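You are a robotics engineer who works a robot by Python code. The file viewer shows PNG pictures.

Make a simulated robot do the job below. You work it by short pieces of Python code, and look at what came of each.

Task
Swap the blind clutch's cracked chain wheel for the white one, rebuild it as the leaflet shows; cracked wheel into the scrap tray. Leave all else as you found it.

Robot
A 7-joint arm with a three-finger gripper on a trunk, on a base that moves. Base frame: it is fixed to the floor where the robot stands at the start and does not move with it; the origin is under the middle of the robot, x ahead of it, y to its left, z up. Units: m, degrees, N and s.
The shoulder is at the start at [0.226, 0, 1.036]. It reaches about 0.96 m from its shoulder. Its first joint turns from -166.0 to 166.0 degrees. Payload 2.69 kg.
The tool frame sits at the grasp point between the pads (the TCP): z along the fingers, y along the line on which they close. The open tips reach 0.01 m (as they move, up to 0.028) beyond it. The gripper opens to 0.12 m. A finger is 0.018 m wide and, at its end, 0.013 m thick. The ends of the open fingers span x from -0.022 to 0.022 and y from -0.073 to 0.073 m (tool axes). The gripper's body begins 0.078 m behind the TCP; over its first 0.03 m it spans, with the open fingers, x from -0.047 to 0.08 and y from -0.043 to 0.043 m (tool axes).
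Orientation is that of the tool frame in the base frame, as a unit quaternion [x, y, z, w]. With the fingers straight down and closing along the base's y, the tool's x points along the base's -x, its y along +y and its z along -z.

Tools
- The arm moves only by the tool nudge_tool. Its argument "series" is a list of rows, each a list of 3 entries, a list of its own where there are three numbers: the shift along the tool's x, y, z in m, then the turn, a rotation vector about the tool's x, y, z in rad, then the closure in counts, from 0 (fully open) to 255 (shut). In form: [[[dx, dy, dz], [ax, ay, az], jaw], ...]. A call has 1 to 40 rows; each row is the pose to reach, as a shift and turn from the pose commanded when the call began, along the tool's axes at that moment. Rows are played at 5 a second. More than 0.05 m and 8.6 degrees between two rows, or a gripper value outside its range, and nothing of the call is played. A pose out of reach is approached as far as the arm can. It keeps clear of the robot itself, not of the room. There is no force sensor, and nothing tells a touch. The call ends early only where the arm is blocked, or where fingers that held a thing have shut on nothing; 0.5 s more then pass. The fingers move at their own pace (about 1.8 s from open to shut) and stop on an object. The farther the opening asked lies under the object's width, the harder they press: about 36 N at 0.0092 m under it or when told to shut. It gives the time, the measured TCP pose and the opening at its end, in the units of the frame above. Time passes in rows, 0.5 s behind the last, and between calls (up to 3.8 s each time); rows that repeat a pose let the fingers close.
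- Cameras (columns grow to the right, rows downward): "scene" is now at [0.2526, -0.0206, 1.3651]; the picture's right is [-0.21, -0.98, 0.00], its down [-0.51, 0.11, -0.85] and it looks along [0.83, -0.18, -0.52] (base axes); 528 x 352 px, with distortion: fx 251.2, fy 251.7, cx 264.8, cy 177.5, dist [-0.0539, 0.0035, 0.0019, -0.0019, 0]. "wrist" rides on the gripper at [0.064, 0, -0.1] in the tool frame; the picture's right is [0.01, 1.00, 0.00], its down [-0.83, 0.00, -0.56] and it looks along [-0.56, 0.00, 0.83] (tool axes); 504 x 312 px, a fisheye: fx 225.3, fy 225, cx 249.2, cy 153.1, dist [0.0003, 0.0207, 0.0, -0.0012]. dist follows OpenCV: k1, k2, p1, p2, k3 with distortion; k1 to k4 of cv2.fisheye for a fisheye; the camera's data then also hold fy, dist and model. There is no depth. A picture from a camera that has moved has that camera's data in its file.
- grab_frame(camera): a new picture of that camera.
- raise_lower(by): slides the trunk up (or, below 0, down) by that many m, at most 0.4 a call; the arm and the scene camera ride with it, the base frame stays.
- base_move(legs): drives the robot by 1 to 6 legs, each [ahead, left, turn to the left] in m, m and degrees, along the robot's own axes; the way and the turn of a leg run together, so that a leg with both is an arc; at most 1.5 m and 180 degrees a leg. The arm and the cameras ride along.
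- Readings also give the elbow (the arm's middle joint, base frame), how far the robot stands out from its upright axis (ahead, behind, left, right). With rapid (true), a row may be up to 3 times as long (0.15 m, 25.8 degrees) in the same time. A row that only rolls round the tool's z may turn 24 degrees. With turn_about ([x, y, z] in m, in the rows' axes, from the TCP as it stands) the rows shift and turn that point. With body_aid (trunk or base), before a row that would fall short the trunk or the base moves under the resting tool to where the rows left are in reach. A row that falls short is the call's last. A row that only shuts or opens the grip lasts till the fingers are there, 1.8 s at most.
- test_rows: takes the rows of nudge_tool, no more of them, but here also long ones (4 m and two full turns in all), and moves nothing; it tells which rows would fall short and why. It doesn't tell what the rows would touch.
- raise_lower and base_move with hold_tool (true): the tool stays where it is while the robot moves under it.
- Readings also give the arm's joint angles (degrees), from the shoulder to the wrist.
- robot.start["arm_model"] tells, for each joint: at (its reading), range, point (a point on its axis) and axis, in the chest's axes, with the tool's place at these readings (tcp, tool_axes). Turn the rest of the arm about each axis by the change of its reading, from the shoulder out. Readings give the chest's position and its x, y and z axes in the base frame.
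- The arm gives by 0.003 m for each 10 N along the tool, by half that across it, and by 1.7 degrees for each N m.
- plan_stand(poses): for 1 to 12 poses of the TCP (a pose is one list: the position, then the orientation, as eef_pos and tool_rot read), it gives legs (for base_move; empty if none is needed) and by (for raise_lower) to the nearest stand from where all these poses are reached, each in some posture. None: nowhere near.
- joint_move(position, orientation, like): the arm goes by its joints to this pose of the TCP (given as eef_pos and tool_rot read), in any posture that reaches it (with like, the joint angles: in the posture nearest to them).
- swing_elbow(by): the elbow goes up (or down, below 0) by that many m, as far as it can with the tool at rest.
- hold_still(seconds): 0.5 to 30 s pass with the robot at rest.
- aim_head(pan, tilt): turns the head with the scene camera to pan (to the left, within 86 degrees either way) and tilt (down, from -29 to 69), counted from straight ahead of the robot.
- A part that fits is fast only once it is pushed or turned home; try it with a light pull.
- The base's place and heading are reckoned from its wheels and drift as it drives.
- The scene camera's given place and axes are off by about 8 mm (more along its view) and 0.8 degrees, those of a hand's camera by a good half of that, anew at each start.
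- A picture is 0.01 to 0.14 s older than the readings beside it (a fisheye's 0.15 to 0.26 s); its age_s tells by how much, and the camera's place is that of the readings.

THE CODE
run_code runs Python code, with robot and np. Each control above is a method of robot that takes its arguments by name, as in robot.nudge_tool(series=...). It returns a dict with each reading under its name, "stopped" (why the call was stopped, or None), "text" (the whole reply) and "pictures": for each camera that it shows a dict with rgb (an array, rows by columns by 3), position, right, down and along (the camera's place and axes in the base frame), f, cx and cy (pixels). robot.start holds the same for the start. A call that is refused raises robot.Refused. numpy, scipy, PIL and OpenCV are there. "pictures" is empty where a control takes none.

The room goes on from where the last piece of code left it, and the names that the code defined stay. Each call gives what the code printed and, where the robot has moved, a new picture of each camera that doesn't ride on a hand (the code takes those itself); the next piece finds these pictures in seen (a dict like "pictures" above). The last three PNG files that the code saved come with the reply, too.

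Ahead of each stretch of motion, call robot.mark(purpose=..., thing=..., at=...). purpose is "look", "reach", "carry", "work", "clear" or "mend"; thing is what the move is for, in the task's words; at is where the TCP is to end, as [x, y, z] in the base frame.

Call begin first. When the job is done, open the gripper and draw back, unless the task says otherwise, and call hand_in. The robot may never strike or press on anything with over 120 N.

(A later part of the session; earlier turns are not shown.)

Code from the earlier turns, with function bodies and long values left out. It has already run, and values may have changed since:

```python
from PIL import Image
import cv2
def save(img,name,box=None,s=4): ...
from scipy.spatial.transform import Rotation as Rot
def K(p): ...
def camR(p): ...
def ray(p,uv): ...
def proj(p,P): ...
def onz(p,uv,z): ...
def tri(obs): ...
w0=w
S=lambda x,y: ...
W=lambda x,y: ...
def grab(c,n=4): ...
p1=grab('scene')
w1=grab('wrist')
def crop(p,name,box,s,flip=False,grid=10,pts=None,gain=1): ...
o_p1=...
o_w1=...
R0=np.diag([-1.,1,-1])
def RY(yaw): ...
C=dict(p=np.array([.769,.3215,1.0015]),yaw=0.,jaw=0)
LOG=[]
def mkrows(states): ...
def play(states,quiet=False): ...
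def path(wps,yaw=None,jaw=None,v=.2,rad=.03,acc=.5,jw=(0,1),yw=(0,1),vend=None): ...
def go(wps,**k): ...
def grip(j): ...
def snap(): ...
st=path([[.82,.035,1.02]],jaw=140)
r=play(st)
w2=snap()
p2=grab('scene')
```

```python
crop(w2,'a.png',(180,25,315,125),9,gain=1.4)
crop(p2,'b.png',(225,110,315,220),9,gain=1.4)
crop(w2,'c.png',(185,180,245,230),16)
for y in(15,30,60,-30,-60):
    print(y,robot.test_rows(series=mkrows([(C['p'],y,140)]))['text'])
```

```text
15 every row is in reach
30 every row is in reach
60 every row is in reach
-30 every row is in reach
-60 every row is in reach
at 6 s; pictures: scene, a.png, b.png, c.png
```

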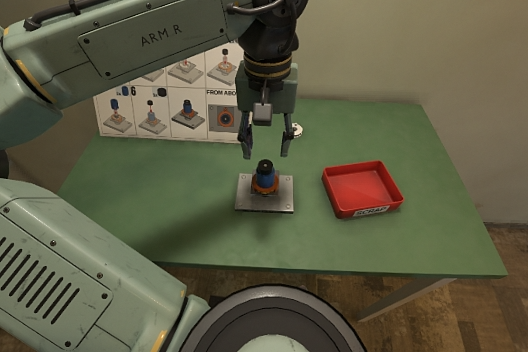

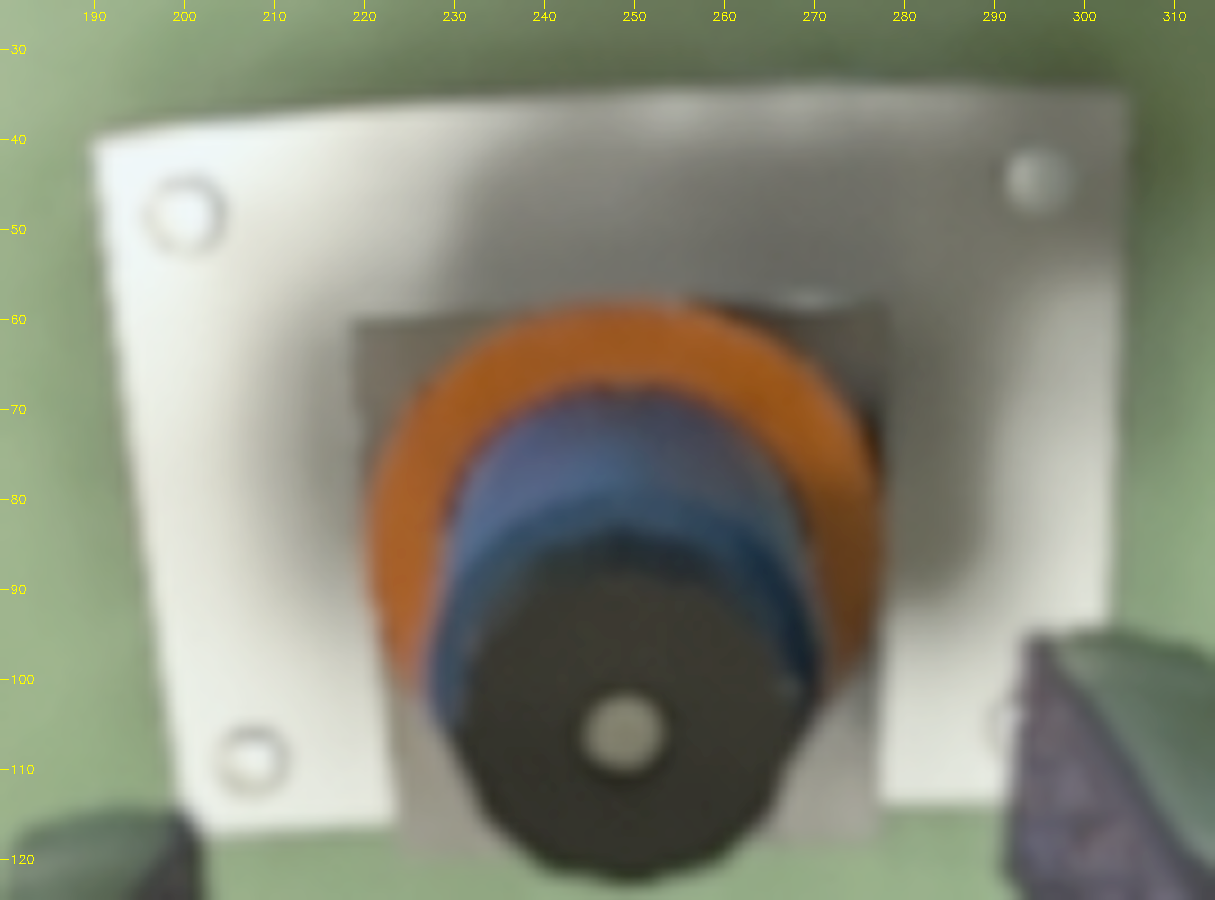

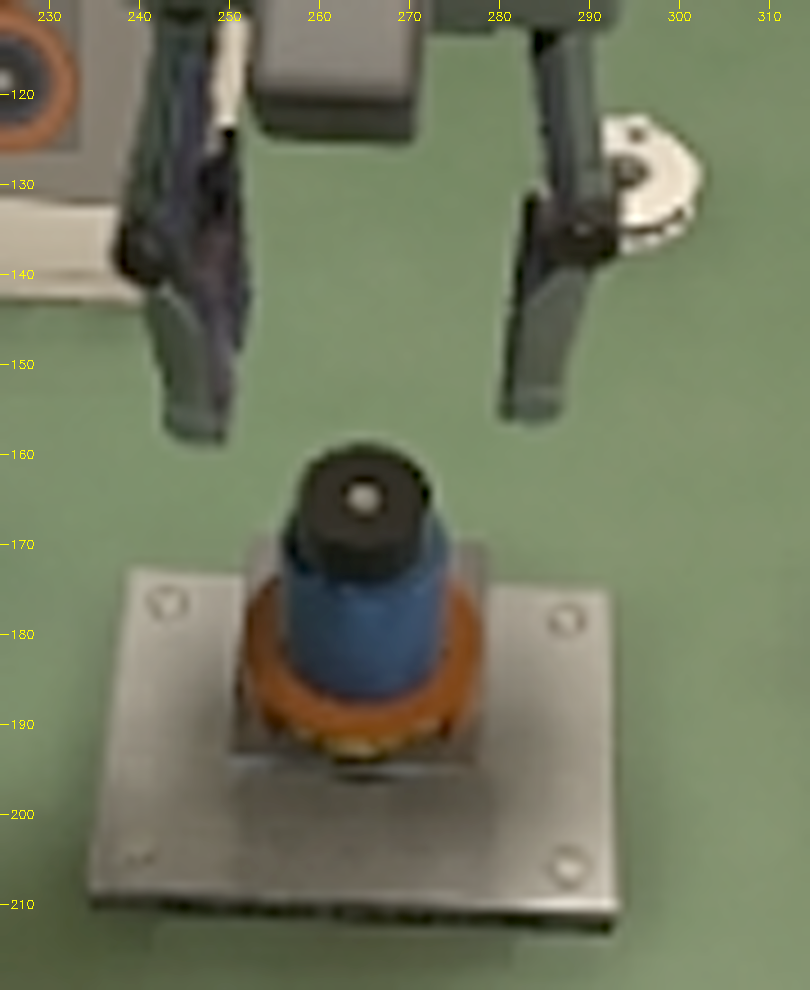

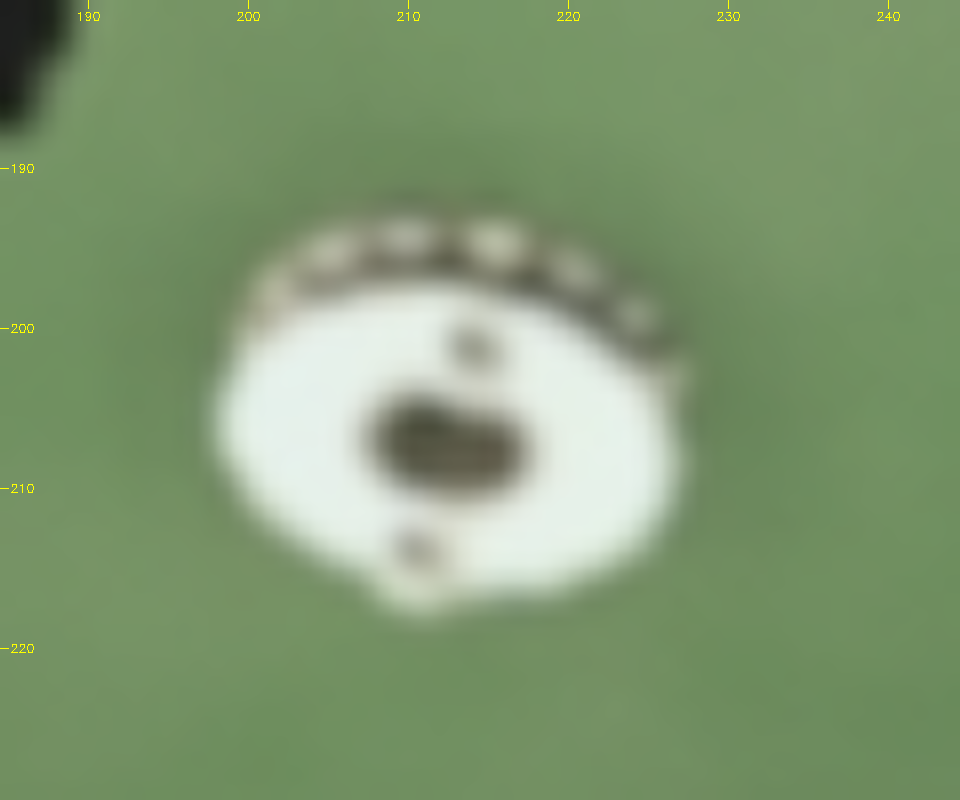

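```python
a=crop(w1,None,(115,100,175,185),10,gain=1.4);b=crop(w1,None,(325,100,385,185),10,gain=1.4)
Image.fromarray(np.hstack([a,b])).save('a.png')
crop(p1,'b.png',(50,130,160,180),12,gain=1.4)
for w in(w0,w1,w2): print(R0.T@camR(w))
```

```text
[[ 0.0051 -0.8313 -0.5558]
 [ 1.      0.0046  0.0023]
 [ 0.0007 -0.5558  0.8313]]
[[ 0.0032 -0.8318 -0.5551]
 [ 1.      0.003   0.0013]
 [ 0.0006 -0.5551  0.8318]]
[[ 0.0046 -0.8341 -0.5515]
 [ 1.      0.0042  0.0019]
 [ 0.0007 -0.5515  0.8342]]
at 6 s; pictures: a.png, b.png
```

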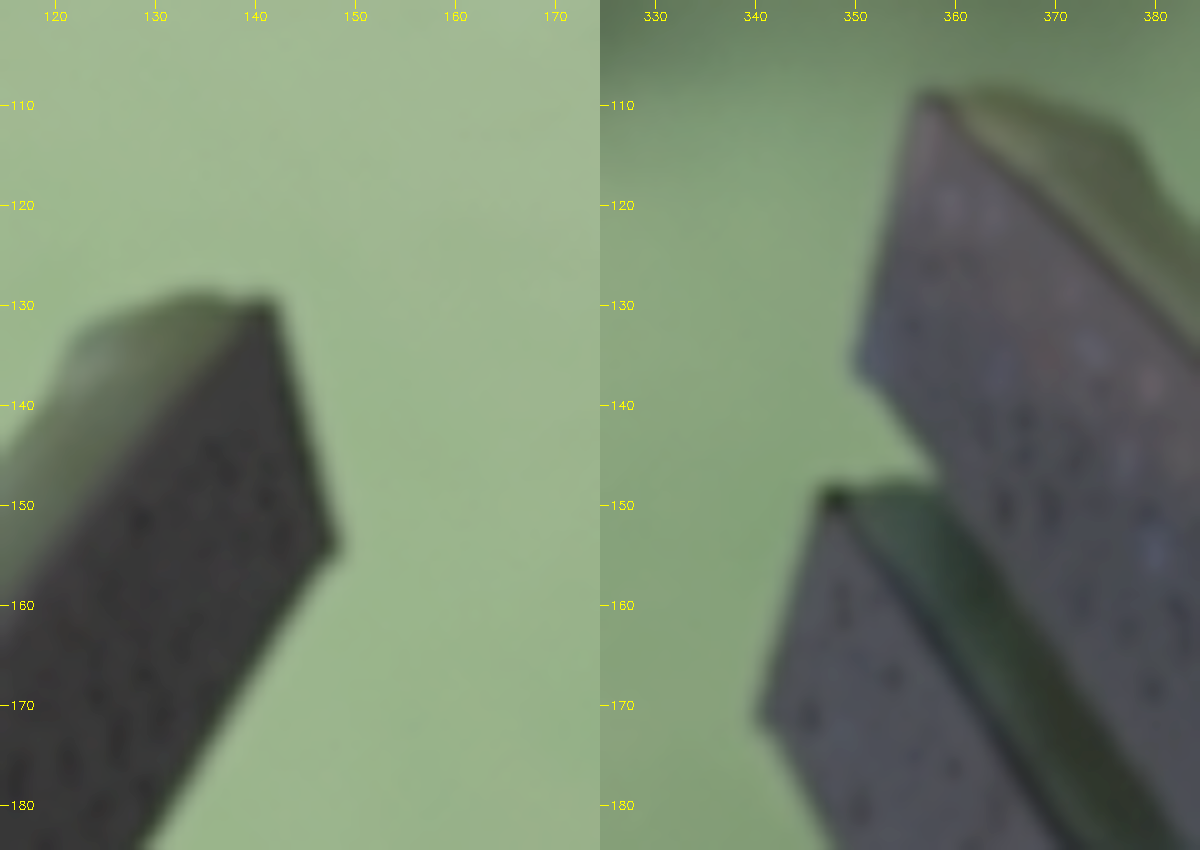

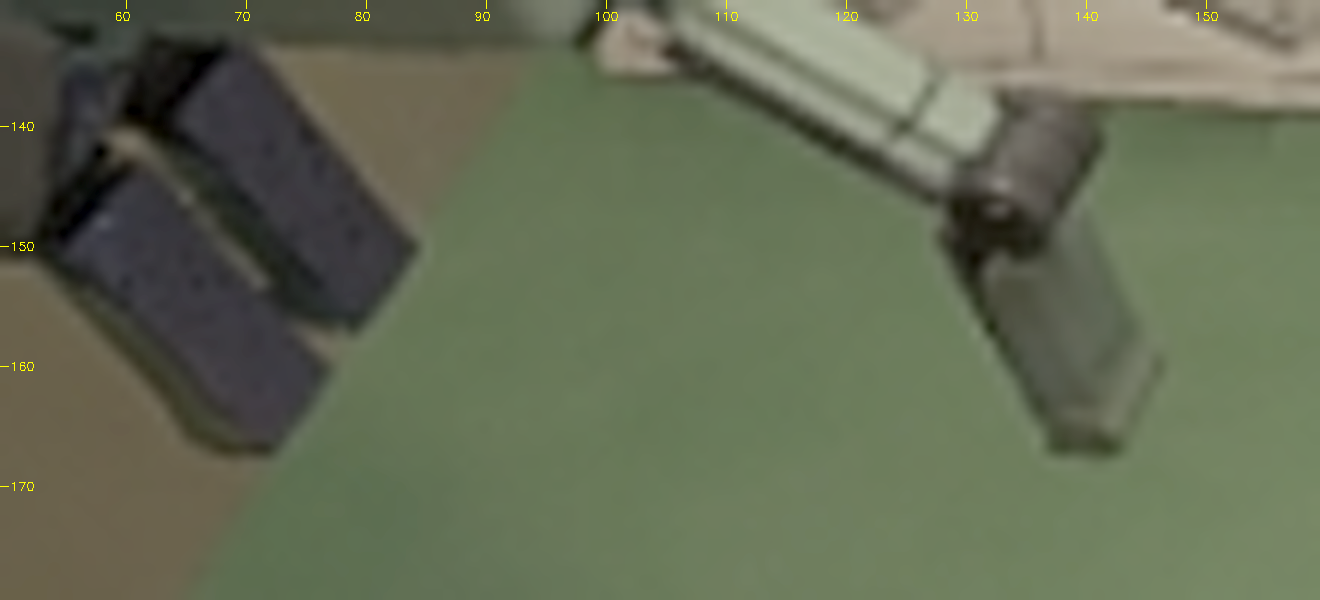

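```python
from scipy.optimize import least_squares
Rw0=R0.T@camR(w1); tw0=np.array([.064,0,-.1])
o_w2=dict(tip=(248.8,106),sBR=(207.6,109),sFR=(200.1,48.4),sFL=(295,44.6),pFR=(189.5,40),pFL=(305.2,34.3),pBR=(200,117.6),bFR=(218.4,60.2),bFL=(278.5,57.6),bBR=(223.8,120.3),bBL=(277,118.3))
f_w1=[(142.2,128.8),(148.8,155),(356.3,108.3),(349.3,136.7),(346.2,147.8),(339.6,171.7)]
f_w2=[(201.6,114.7),(204.5,139.8),(293.3,94.7),(290.7,121.6),(289.4,132.9),(286.7,156.3)]
f_p1=[(137,167.5),None,(72.2,167.5),(77.4,160.1),(79.3,157.2),(84.5,150)]
f_p2=[(280,156.3),None,(249.6,159),None,None,None]
VIEWS=[dict(C=w1['C'],o=o_w1,f=f_w1,fp=f_p1,gap=.1199),dict(C=w2['C'],o=o_w2,f=f_w2,fp=f_p2,gap=.0539)]
def fing(g,z,a=.009,b=.013): return np.array([[a,-g/2,z],[-a,-g/2,z],[b+a,g/2,z],[b-a,g/2,z],[-b+a,g/2,z],[-b-a,g/2,z]])
def fixture(f):
    cx,cy,yaw,zp,hx,hy,sx,sy,zs,zb,bf,bb,by,zt=f
    L=dict(tip=(0,0,zt),pFL=(-hx,hy,zp),pFR=(-hx,-hy,zp),pBL=(hx,hy,zp),pBR=(hx,-hy,zp),sFL=(-sx,sy,zs),sFR=(-sx,-sy,zs),sBL=(sx,sy,zs),sBR=(sx,-sy,zs),bFL=(-bf,by,zb),bFR=(-bf,-by,zb),bBL=(bb,by,zb),bBR=(bb,-by,zb))
    Rz=Rot.from_euler('z',yaw).as_matrix();return {k:Rz@np.array(v)+[cx,cy,0] for k,v in L.items()}
def mkcam(base,pos,R):
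    c=dict(base);c['position']=pos;c['right'],c['down'],c['along']=R.T;return c
rv=lambda v:Rot.from_rotvec(v).as_matrix()
def toolpose(Cc,e): return Cc['p']+e[:3],rv(e[3:6])@RY(Cc['yaw'])
def res(x):
    out=[x[0:3]/.004,x[3:6]/.008,x[6:9]/.008,x[9:12]/.014]
    F=fixture(x[12:26]);sc=mkcam(p1,p1['position']+x[6:9],rv(x[9:12])@camR(p1))
    out.append((proj(sc,[F[k] for k in o_p1])-list(o_p1.values())).ravel()/.35)
    tw=tw0+x[:3];Rw=rv(x[3:6])@Rw0
    for i,V in enumerate(VIEWS):
        e=x[26+7*i:33+7*i];P,R=toolpose(V['C'],e);out+=[e[:3]/.0007,e[3:6]/.003]
        wc=mkcam(w1,P+R@tw,R@Rw)
        out.append((proj(wc,[F[k] for k in V['o']])-list(V['o'].values())).ravel()/.4)
        fp=fing(V['gap'],e[6])@R.T+P
        out.append([(e[6]-.01)/.0007] if V['gap']>.119 else [(e[6]-.027)/.002])
        for cam,obs in((wc,V.get('f')),(sc,V.get('fp'))):
            for X,uv in zip(fp,obs or []):
                if uv is not None: out.append((proj(cam,X)[0]-uv)/.5)
    return np.concatenate(out)
def BA():
    global X,TW,RW,SC,FX
    x0=np.r_[np.zeros(12),[.82,.035,.04,.864,.05,.065,.038,.053,.866,.887,.03,.04,.03,.954],np.tile([0,0,0,0,0,0,.02],len(VIEWS))]
    s=least_squares(res,x0,x_scale=.001,diff_step=None);X=s.x
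    sd=np.sqrt(np.diag(np.linalg.inv(s.jac.T@s.jac)))
    print('rms',np.sqrt(np.mean(s.fun**2)),'max',np.abs(s.fun).max());print('wrist',X[:6],sd[:6]);print('scene',X[6:12]);print('fix',X[12:26],'\nsd',sd[12:26]);print(X[26:].reshape(-1,7))
    TW=tw0+X[:3];RW=rv(X[3:6])@Rw0;SC=mkcam(p1,p1['position']+X[6:9],rv(X[9:12])@camR(p1));FX=fixture(X[12:26])
BA()
def wcam(w,e=np.zeros(6)):
    P,R=toolpose(w['C'],e);return mkcam(w,P+R@TW,R@RW)
def scam(p): c=dict(SC);c['rgb']=p['rgb'];return c
def circ(c,r,z,n=72): t=np.linspace(0,2*np.pi,n,endpoint=False);return np.c_[c[0]+r*np.cos(t),c[1]+r*np.sin(t),np.full(n,z)]
```

```text
rms 0.4896777774711205 max 1.7450573345642795
wrist [ 0.0003  0.0009  0.0034 -0.004  -0.0059 -0.0011] [0.0004 0.0005 0.0007 0.0028 0.0034 0.0022]
scene [ 0.0039  0.0015  0.003  -0.0086  0.0081  0.0109]
fix [0.8227 0.0366 0.0477 0.8586 0.0496 0.0646 0.0378 0.053  0.8598 0.8824
 0.0263 0.0442 0.0308 0.9505] 
sd [0.0009 0.0008 0.0031 0.0015 0.0003 0.0003 0.0003 0.0003 0.0015 0.0014
 0.0004 0.0004 0.0002 0.0013]
[[ 0.0003 -0.      0.      0.0013 -0.0004 -0.      0.0099]
 [-0.0003  0.     -0.     -0.0014  0.0003  0.001   0.0269]]
at 6 s; pictures: none, as the robot has not moved
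```

```python
PC=X[12:14].copy()
c1=wcam(w1,X[26:32]);c2=wcam(w2,X[33:39]);s1=scam(p1)
M=np.vstack([circ(PC,.015,.9495),circ(PC,.015,.936),circ(PC,.019,.9355),circ(PC,.019,.899),circ(PC,.029,.8985),circ(PC,.029,.8824)])
crop(c1,'a.png',(5,110,85,185),12,pts=proj(c1,M),gain=1.5)
crop(c2,'b.png',(210,50,290,130),12,pts=proj(c2,M),gain=1.5)
crop(s1,'c.png',(240,150,290,205),18,pts=proj(s1,M),gain=1.5)
print(tri([(s1,(293.4,128.6)),(c2,(212.4,207.2))]))
# table height from the plate's lower corners
for cam,k,uv in((c1,'pFL',(82.8,89.7)),(c1,'pBL',(104.5,150.5)),(s1,'pFL',(234.5,211.2)),(s1,'pFR',(292.8,213.3))):
    zs=np.arange(.83,.86,.0002);e=[np.linalg.norm(proj(cam,[*FX[k][:2],z])[0]-uv) for z in zs];print(k,zs[np.argmin(e)],min(e))
print(onz(s1,[(324,168),(380,161),(404,198),(341,212)],.885), onz(s1,[(247,143.5),(100,137),(24,252),(506,274)],.85))
```

```text
(array([ 1.0379, -0.0239,  0.8622]), [array([-0. ,  0.1]), array([-0. ,  0.1])])
pFL 0.8491999999999978 0.008083076939618168
pBL 0.8491999999999978 0.2707632392306062
pFL 0.8463999999999982 0.15274504152011636
pFR 0.8489999999999979 0.11550548040096886
[[ 0.883  -0.0973  0.885 ]
 [ 0.9197 -0.2353  0.885 ]
 [ 0.8164 -0.269   0.885 ]
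 [ 0.7682 -0.1269  0.885 ]] [[ 0.9785  0.0993  0.85  ]
 [ 0.9649  0.5174  0.85  ]
 [ 0.6277  0.5133  0.85  ]
 [ 0.6771 -0.4626  0.85  ]]
at 6 s; pictures: a.png, b.png, c.png
```

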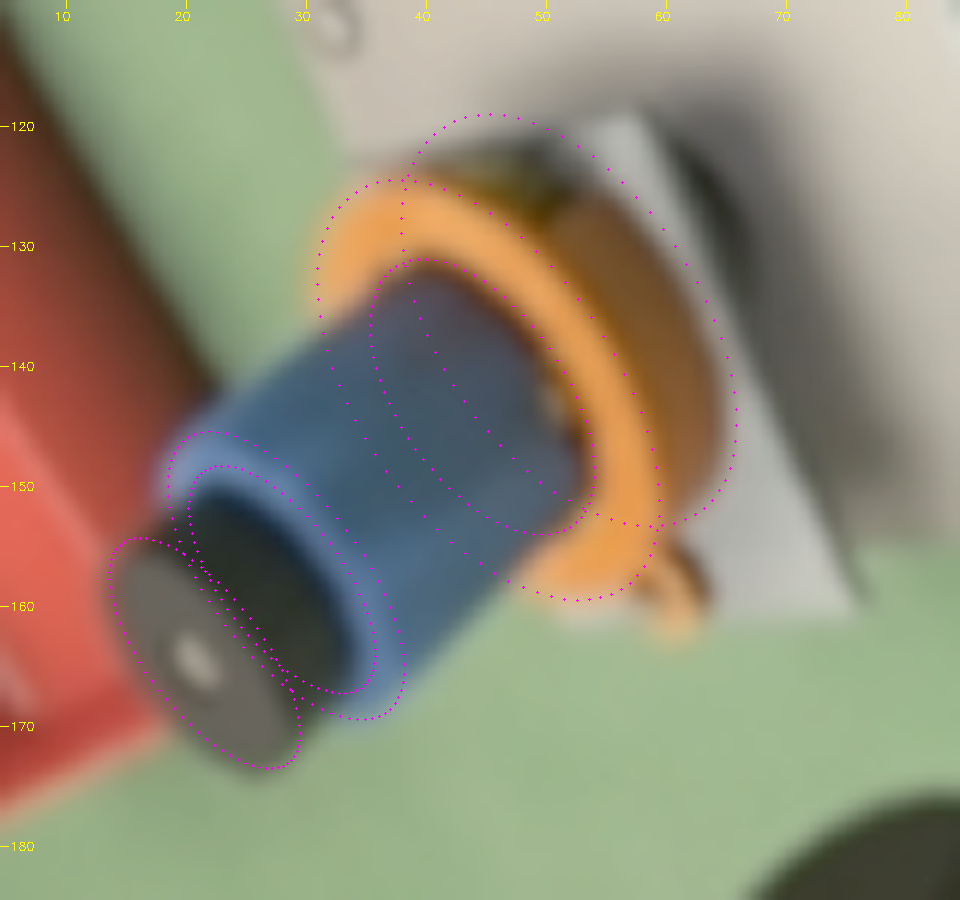

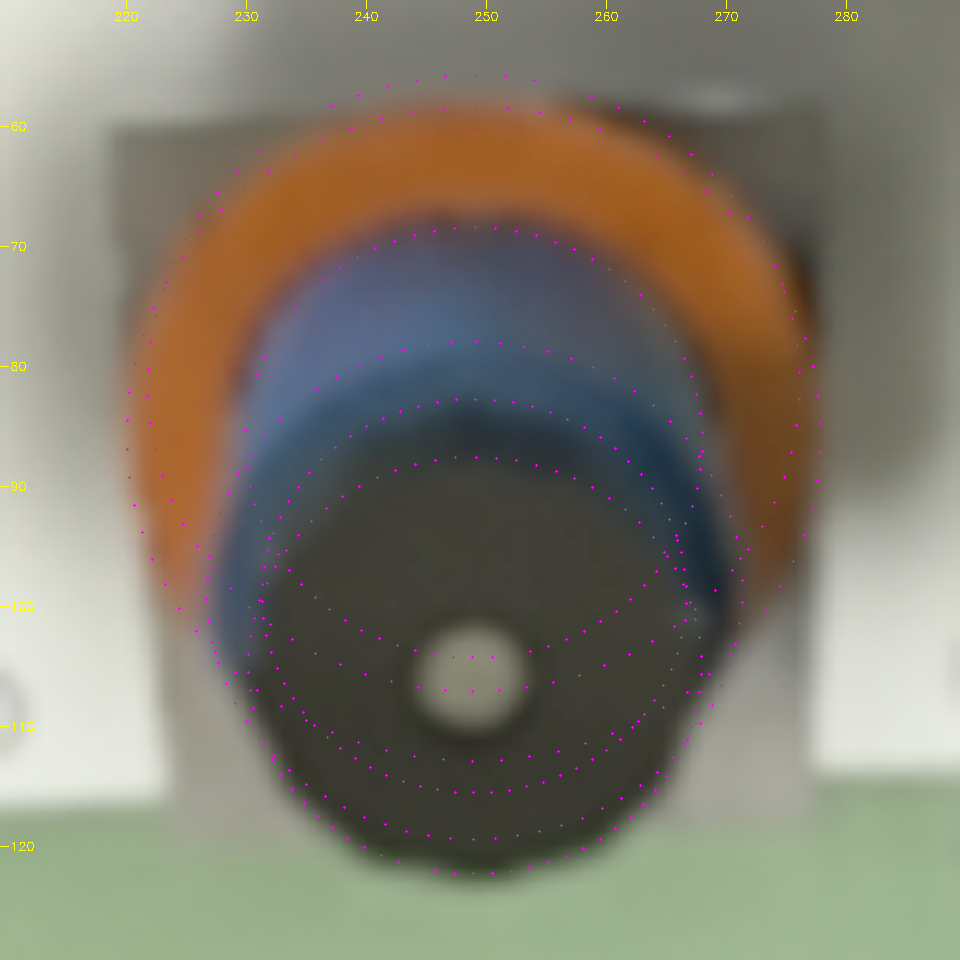

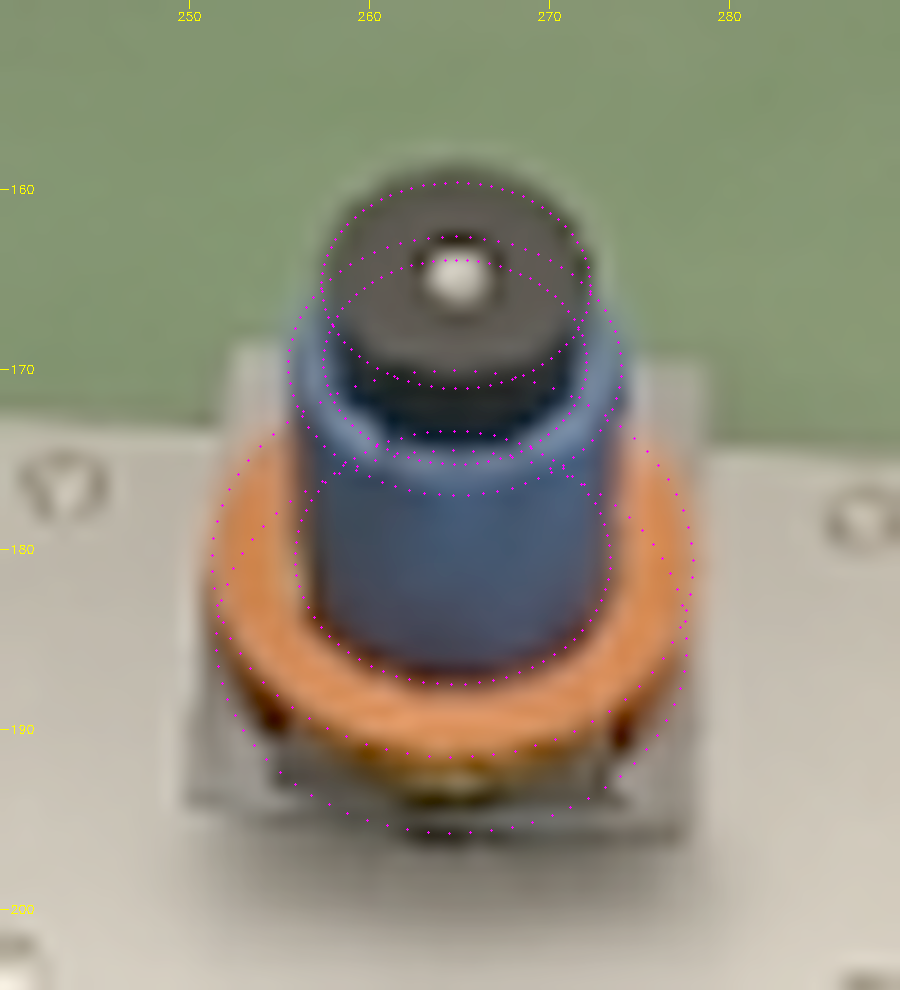

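```python
def ext(g): L=.0653;return .028-L+np.sqrt(L*L-(g/2-.015)**2)
def J(g): return int(round(255*(1-g/.12)))
YAW=2.7
robot.mark(purpose='reach',thing='black cap',at=[*PC,.9675])
go([[*PC,.995],[*PC,.9675]],yaw=YAW,v=.1,yw=(0,.6))
w3=snap();p3=grab('scene');c3=wcam(w3)
M=np.vstack([circ(PC,.015,.9505),circ(PC,.0036,.9505,16),list(FX.values())])
crop(c3,'a.png',(165,45,335,185),7,pts=proj(c3,M),gain=1.5)
crop(p3,'b.png',(225,130,315,220),9,gain=1.4)
```

```text
cmd [0.8227 0.0366 0.9675] 2.7 140 | eef [0.8235, 0.034, 0.967] d(mm) [ 0.8 -2.6 -0.5] [-0.022, 1.0, 0.0, -0.002] gap 0.0539 stop None J [-74.9, 107.7, 69.2, 127.5, -116.9, -94.9, -59.7] t 6.9 [-0.613, 0.0]
at 7 s; pictures: scene, a.png, b.png
```

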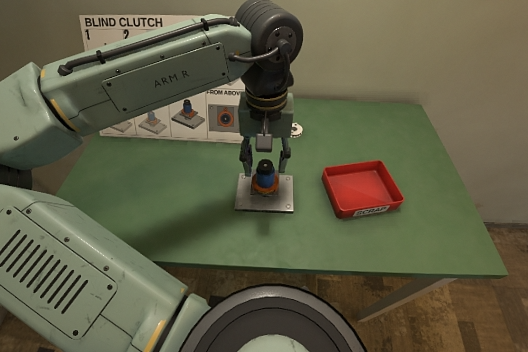

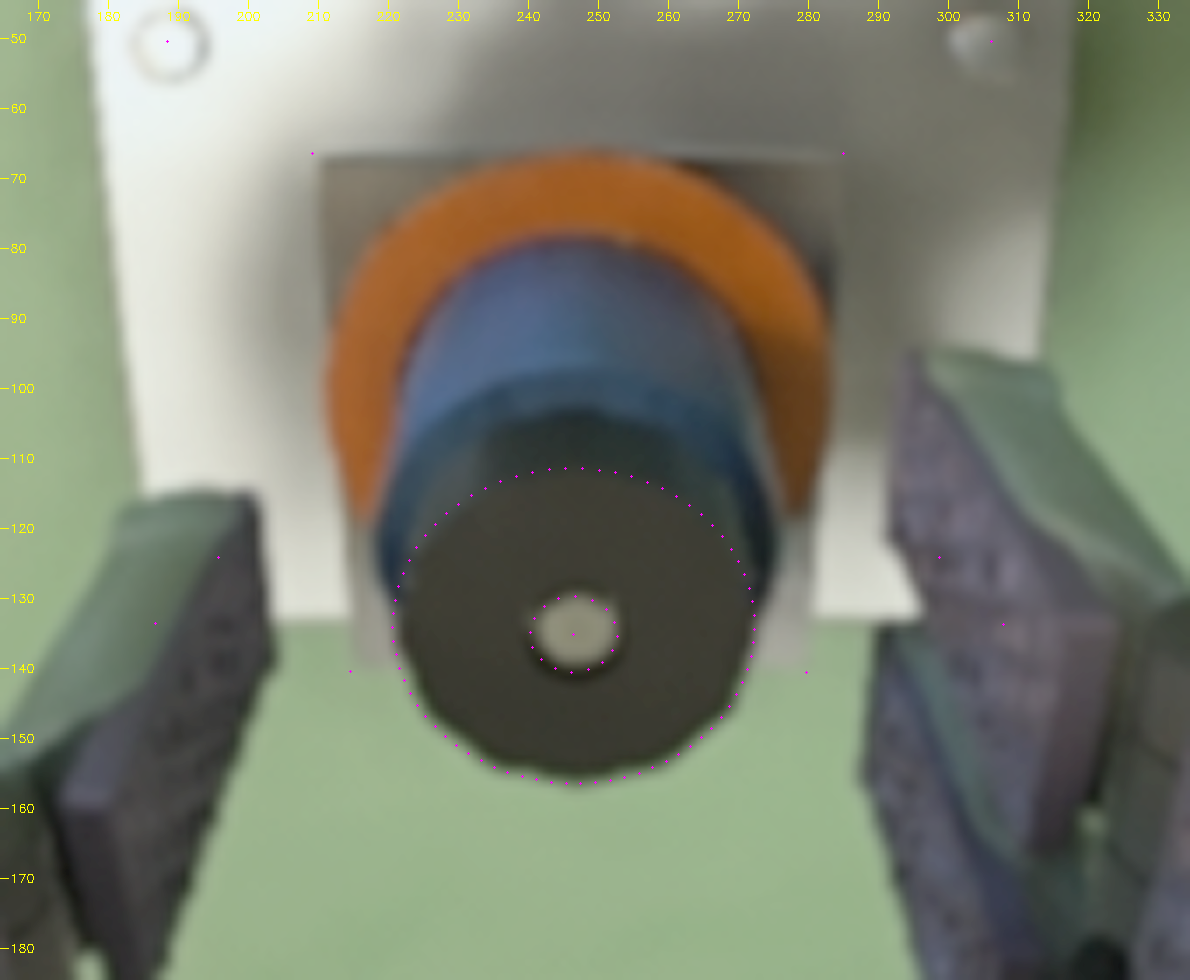

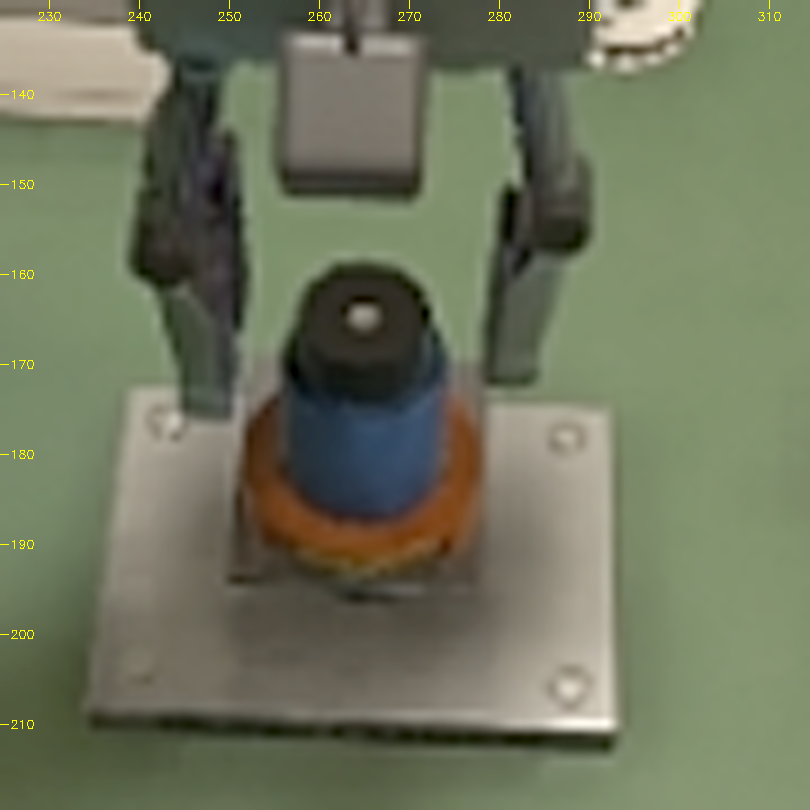

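```python
robot.mark(purpose='work',thing='black cap',at=[*PC,.9775])
grip(J(.018))
w4=snap()
go([[*PC,.9775]],v=.015)
w5=snap();p5=grab('scene')
def two(ws,name,box,s,M=None,gain=1.5):
    ims=[crop(w,None,box,s,gain=gain,pts=None if M is None else proj(wcam(w) if 'C' in w else scam(w),M)) for w in ws]
    Image.fromarray(np.hstack(ims)).save(name)
two([w4,w5],'a.png',(190,55,305,180),6,M)
crop(p5,'b.png',(225,130,315,220),9,gain=1.4);
```

```text
cmd [0.8227 0.0366 0.9675] 2.7 217 | eef [0.8225, 0.0347, 0.9681] d(mm) [-0.2 -1.9  0.6] [-0.019, 1.0, -0.002, -0.001] gap 0.0285 stop None J [-74.9, 107.7, 69.1, 127.5, -117.0, -94.9, -59.5] t 8.1 [-0.613, 0.0]
cmd [0.8227 0.0366 0.9775] 2.7 217 | eef [0.8226, 0.0347, 0.9682] d(mm) [-0.1 -1.9 -9.3] [-0.021, 1.0, -0.002, -0.004] gap 0.0285 stop None J [-74.8, 107.7, 68.9, 127.4, -117.3, -95.2, -59.6] t 9.1 [-0.613, 0.0]
at 9 s; pictures: scene, a.png, b.png
```

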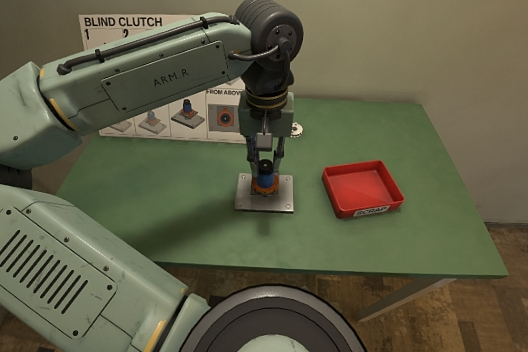

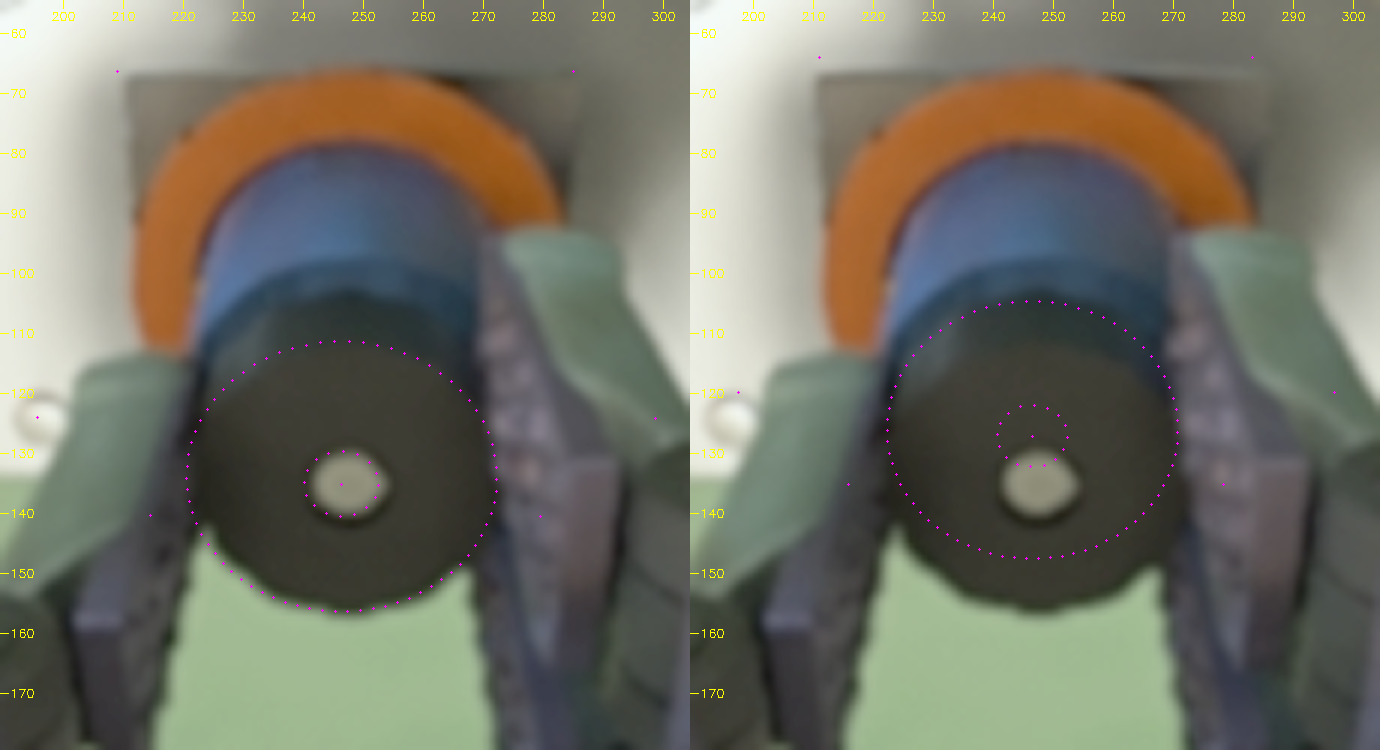

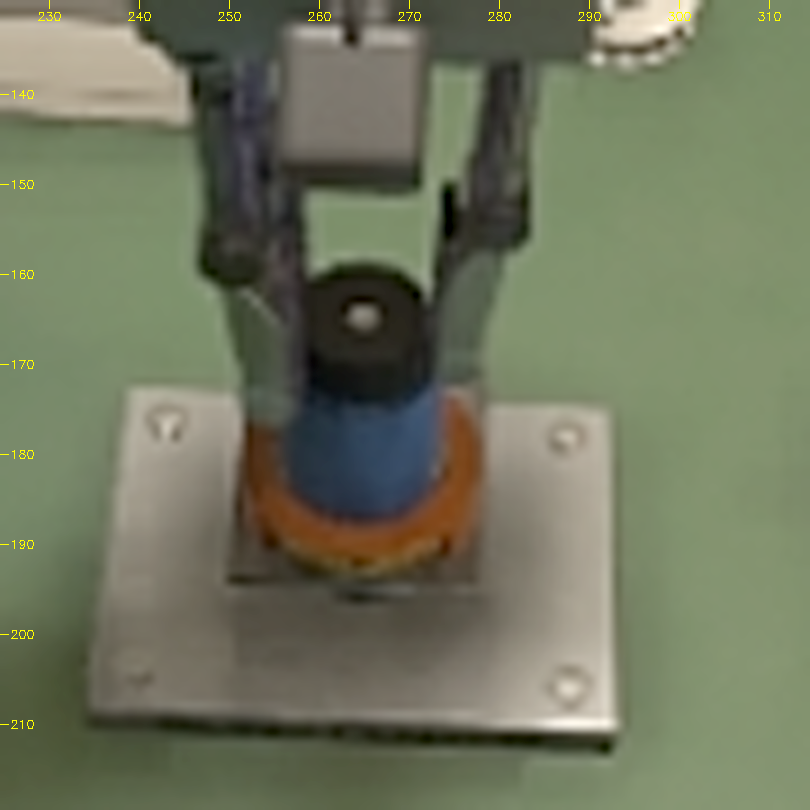

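```python
a=crop(w1,None,(240,208,305,282),11,flip=True,grid=0)
b=crop(w2,None,(395,172,460,246),11,flip=True,grid=0)
Image.fromarray(np.hstack([a,b])).save('a.png')
a=crop(p2,None,(130,85,172,140),15,grid=0);b=crop(p1,None,(86,30,128,85),15,grid=0)
Image.fromarray(np.hstack([a,b])).save('b.png')
print(LOG[-1][1]['text'])
```

```text
clock: 9.1
eef_pos: [0.8226, 0.0347, 0.9682]
tool_rot: [-0.021, 1.0, -0.002, -0.004]
finger_gap: 0.0285
joint angles: [-74.8, 107.7, 68.9, 127.4, -117.3, -95.2, -59.6]
elbow: [0.6038, 0.3206, 1.1556]
joints allow a turn about the tool's z of: [240.0, -30.0]
trunk travel left (down, up): [-0.613, 0.0]
robot x, y, heading: [0.2548, -0.0022, -0.2]
stands out: [0.619, 0.306, 0.39, 0.306]
chest position: [0.3832, 0.0002, 1.0361]
chest axes: [[1.0, -0.0019, -0.0014], [0.0019, 1.0, 0.0002], [0.0014, -0.0002, 1.0]]
head pan, tilt: [4.9, 52.1]
at 9 s; pictures: a.png, b.png
```

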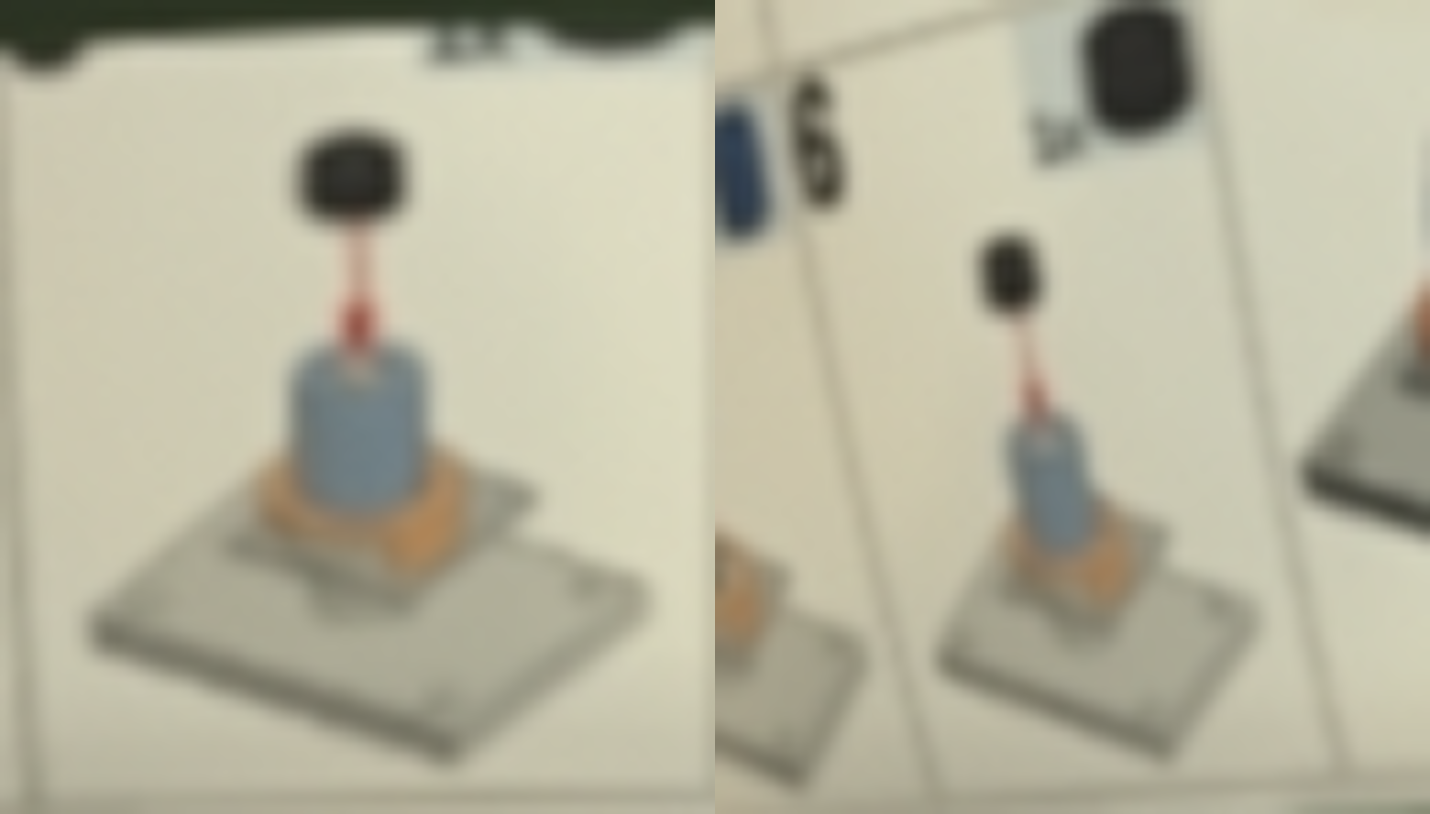

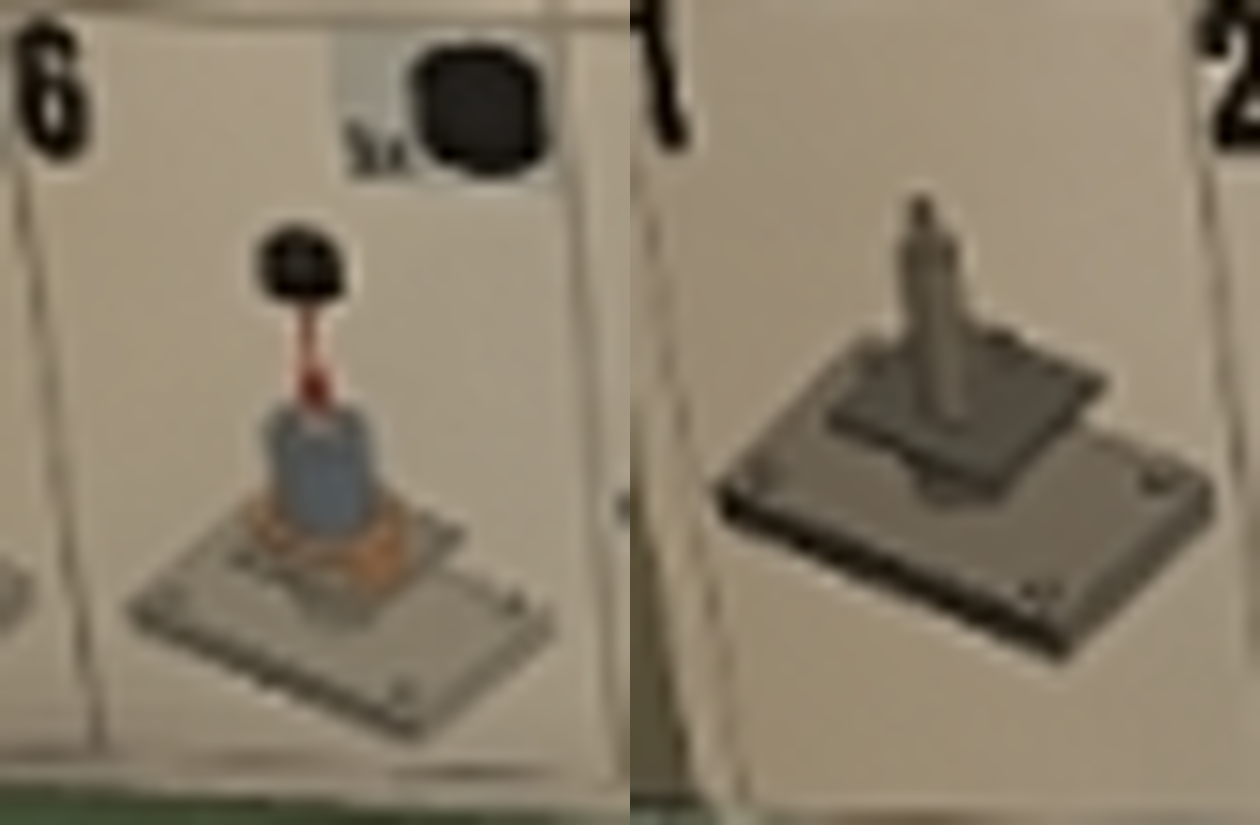

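```python
for y in(60,80,95,110,-90,-150,-200,-220):
    st=[(np.array([*PC,.9695]),a,C['jaw']) for a in np.linspace(C['yaw'],y,13)[1:]]
    print(y,robot.test_rows(series=mkrows(st))['text'])
```

```text
60 every row is in reach
80 every row is in reach
95 every row is in reach
110 every row is in reach
-90 every row is in reach
-150 every row is in reach
-200 every row is in reach
-220 every row is in reach
at 9 s; pictures: scene
```

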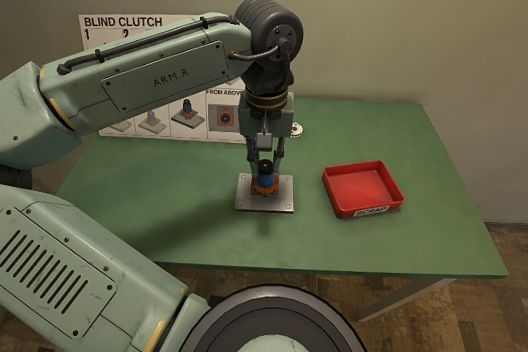

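```python
robot.mark(purpose='work',thing='black cap',at=[*PC,.970])
st=[(np.array([*PC,z]),YAW+a,C['jaw']) for z,a in((.973,0),(.970,2),(.970,7),(.970,14),(.970,22),(.970,30),(.970,38),(.970,45))]
r=play(st);print(r['text'])
w6=snap();p6=grab('scene')
two([w4,w6],'a.png',(190,55,305,180),6,M,gain=2)
crop(p6,'b.png',(225,130,315,220),9,gain=1.4);
```

```text
cmd [0.8227 0.0366 0.97  ] 47.7 217 | eef [0.8225, 0.0352, 0.9685] d(mm) [-0.2 -1.4 -1.5] [-0.402, 0.916, -0.003, -0.002] gap 0.0285 stop None J [-75.8, 108.9, 69.5, 127.6, -117.6, -93.4, -103.8] t 11.1 [-0.613, 0.0]
clock: 11.1
eef_pos: [0.8225, 0.0352, 0.9685]
tool_rot: [-0.402, 0.916, -0.003, -0.002]
finger_gap: 0.0285
joint angles: [-75.8, 108.9, 69.5, 127.6, -117.6, -93.4, -103.8]
elbow: [0.5983, 0.3155, 1.1662]
joints allow a turn about the tool's z of: [280.0, -30.0]
trunk travel left (down, up): [-0.613, 0.0]
robot x, y, heading: [0.2549, -0.0023, -0.2]
stands out: [0.616, 0.306, 0.39, 0.306]
chest position: [0.3832, -0.0005, 1.0375]
chest axes: [[1.0, -0.002, 0.0], [0.002, 1.0, 0.0005], [0.0, -0.0005, 1.0]]
head pan, tilt: [4.9, 52.1]
at 11 s; pictures: scene, a.png, b.png
```

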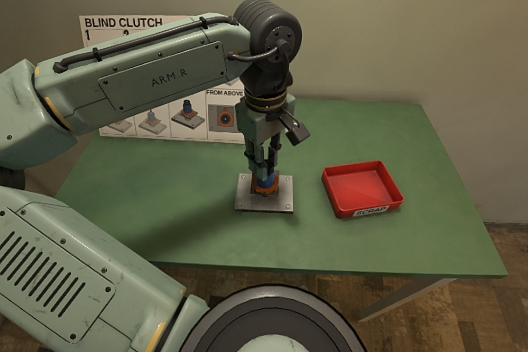

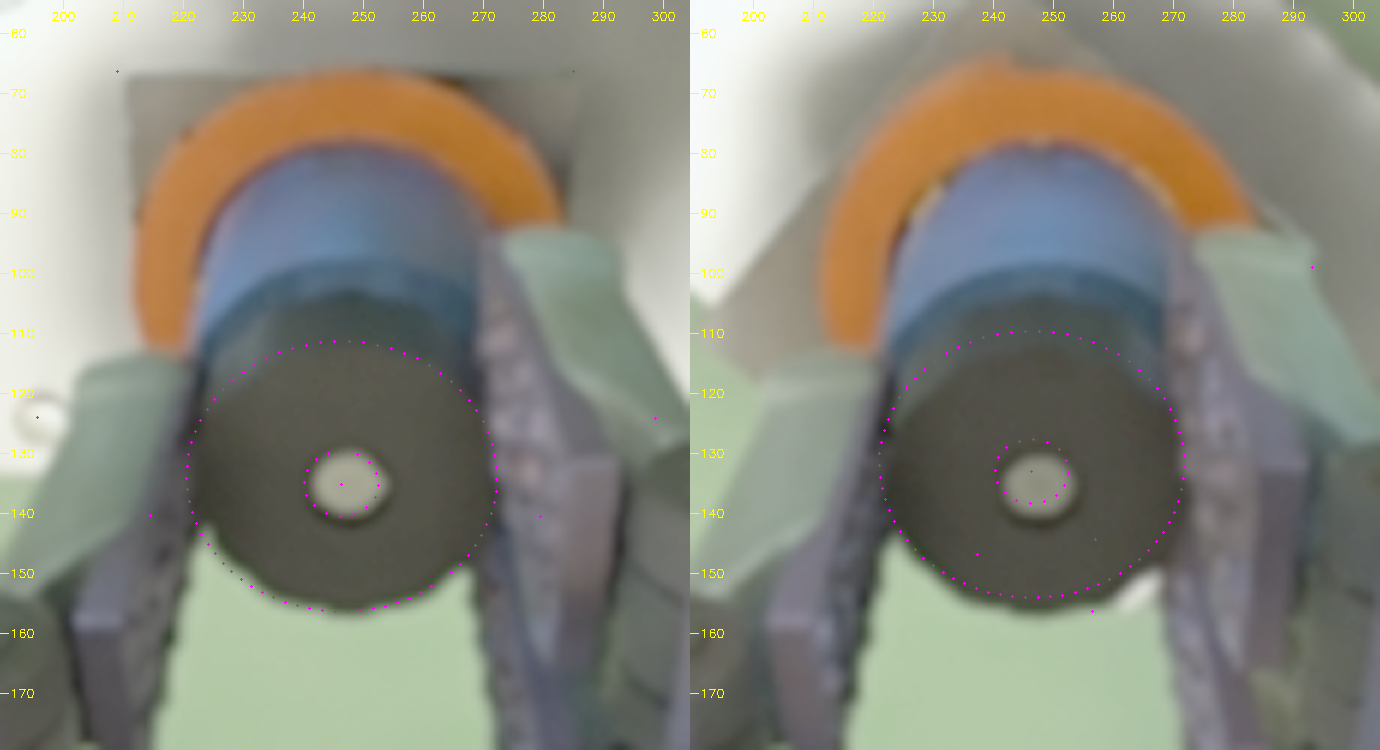

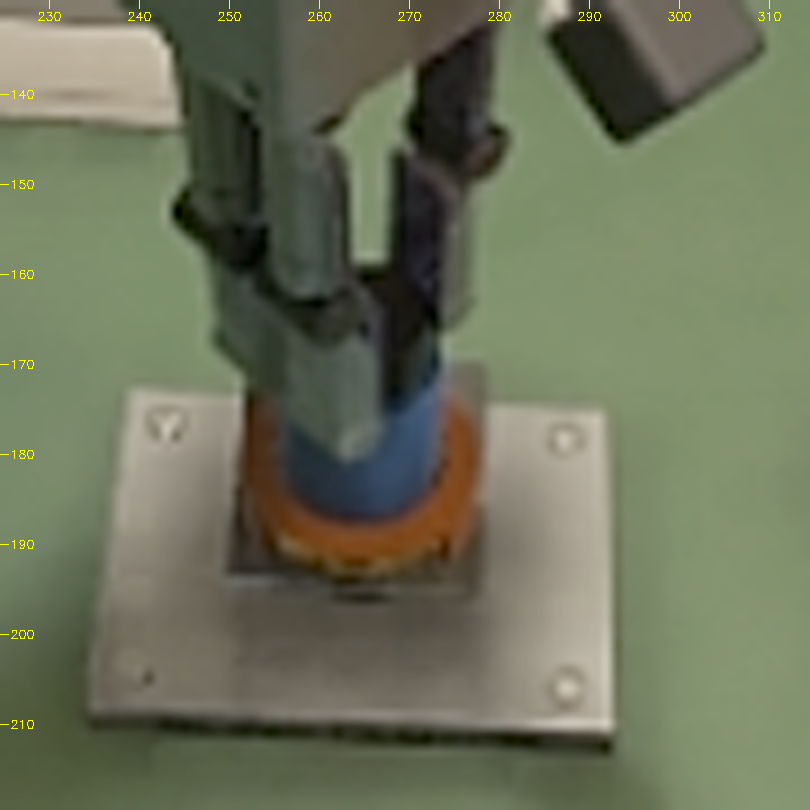

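```python
def tilt(r): return np.round(np.array(r['chest axes'][2][:2])*1e4)
def turn(p,yaw,step=8.):
    n=int(np.ceil(abs(yaw-C['yaw'])/step));p=np.array(p)
    return [(C['p']+(p-C['p'])*k/n,C['yaw']+(yaw-C['yaw'])*k/n,C['jaw']) for k in range(1,n+1)]
robot.mark(purpose='work',thing='black cap',at=[PC[0],.036,.9705])
r=play(turn([PC[0],.036,.9705],107.7));print(tilt(r))
w7=snap();p7=grab('scene')
two([w4,w6,w7],'a.png',(230,118,265,150),14,None,gain=1.5)
two([w6,w7],'b.png',(180,55,305,180),6,M,gain=2)
def blob(w):
    g=w['rgb'][122:148,234:262].astype(float).mean(2);lo=np.median(g);hi=g.max();m=np.clip((g-lo)/(hi-lo),0,1);m[m<.15]=0
    vv,uu=np.mgrid[122:148,234:262];return round(m.sum(),1),round((m*uu).sum()/m.sum(),2),round((m*vv).sum()/m.sum(),2),hi
for w in(w3,w4,w5,w6,w7):print(blob(w),w['position'])
```

```text
cmd [0.8227 0.036  0.9705] 107.7 217 | eef [0.8223, 0.0365, 0.9682] d(mm) [-0.4  0.5 -2.3] [0.807, -0.591, 0.001, 0.0] gap 0.0285 stop None J [-77.3, 113.1, 71.0, 127.7, -119.5, -89.7, -162.0] t 13.0 [-0.613, 0.0]
[1. 0.]
(np.float64(73.2), np.float64(246.94), np.float64(134.41), np.float64(100.66666666666667)) [0.7583 0.0321 1.0684]
(np.float64(77.3), np.float64(247.63), np.float64(135.02), np.float64(105.66666666666667)) [0.758  0.0307 1.0693]
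(np.float64(77.1), np.float64(247.64), np.float64(134.93), np.float64(104.66666666666667)) [0.7594 0.0316 1.0684]
(np.float64(73.0), np.float64(247.61), np.float64(135.43), np.float64(80.0)) [ 0.7779 -0.0127  1.069 ]
(np.float64(67.7), np.float64(247.66), np.float64(135.01), np.float64(38.333333333333336)) [ 0.8406 -0.0271  1.0691]
at 13 s; pictures: scene, a.png, b.png
```

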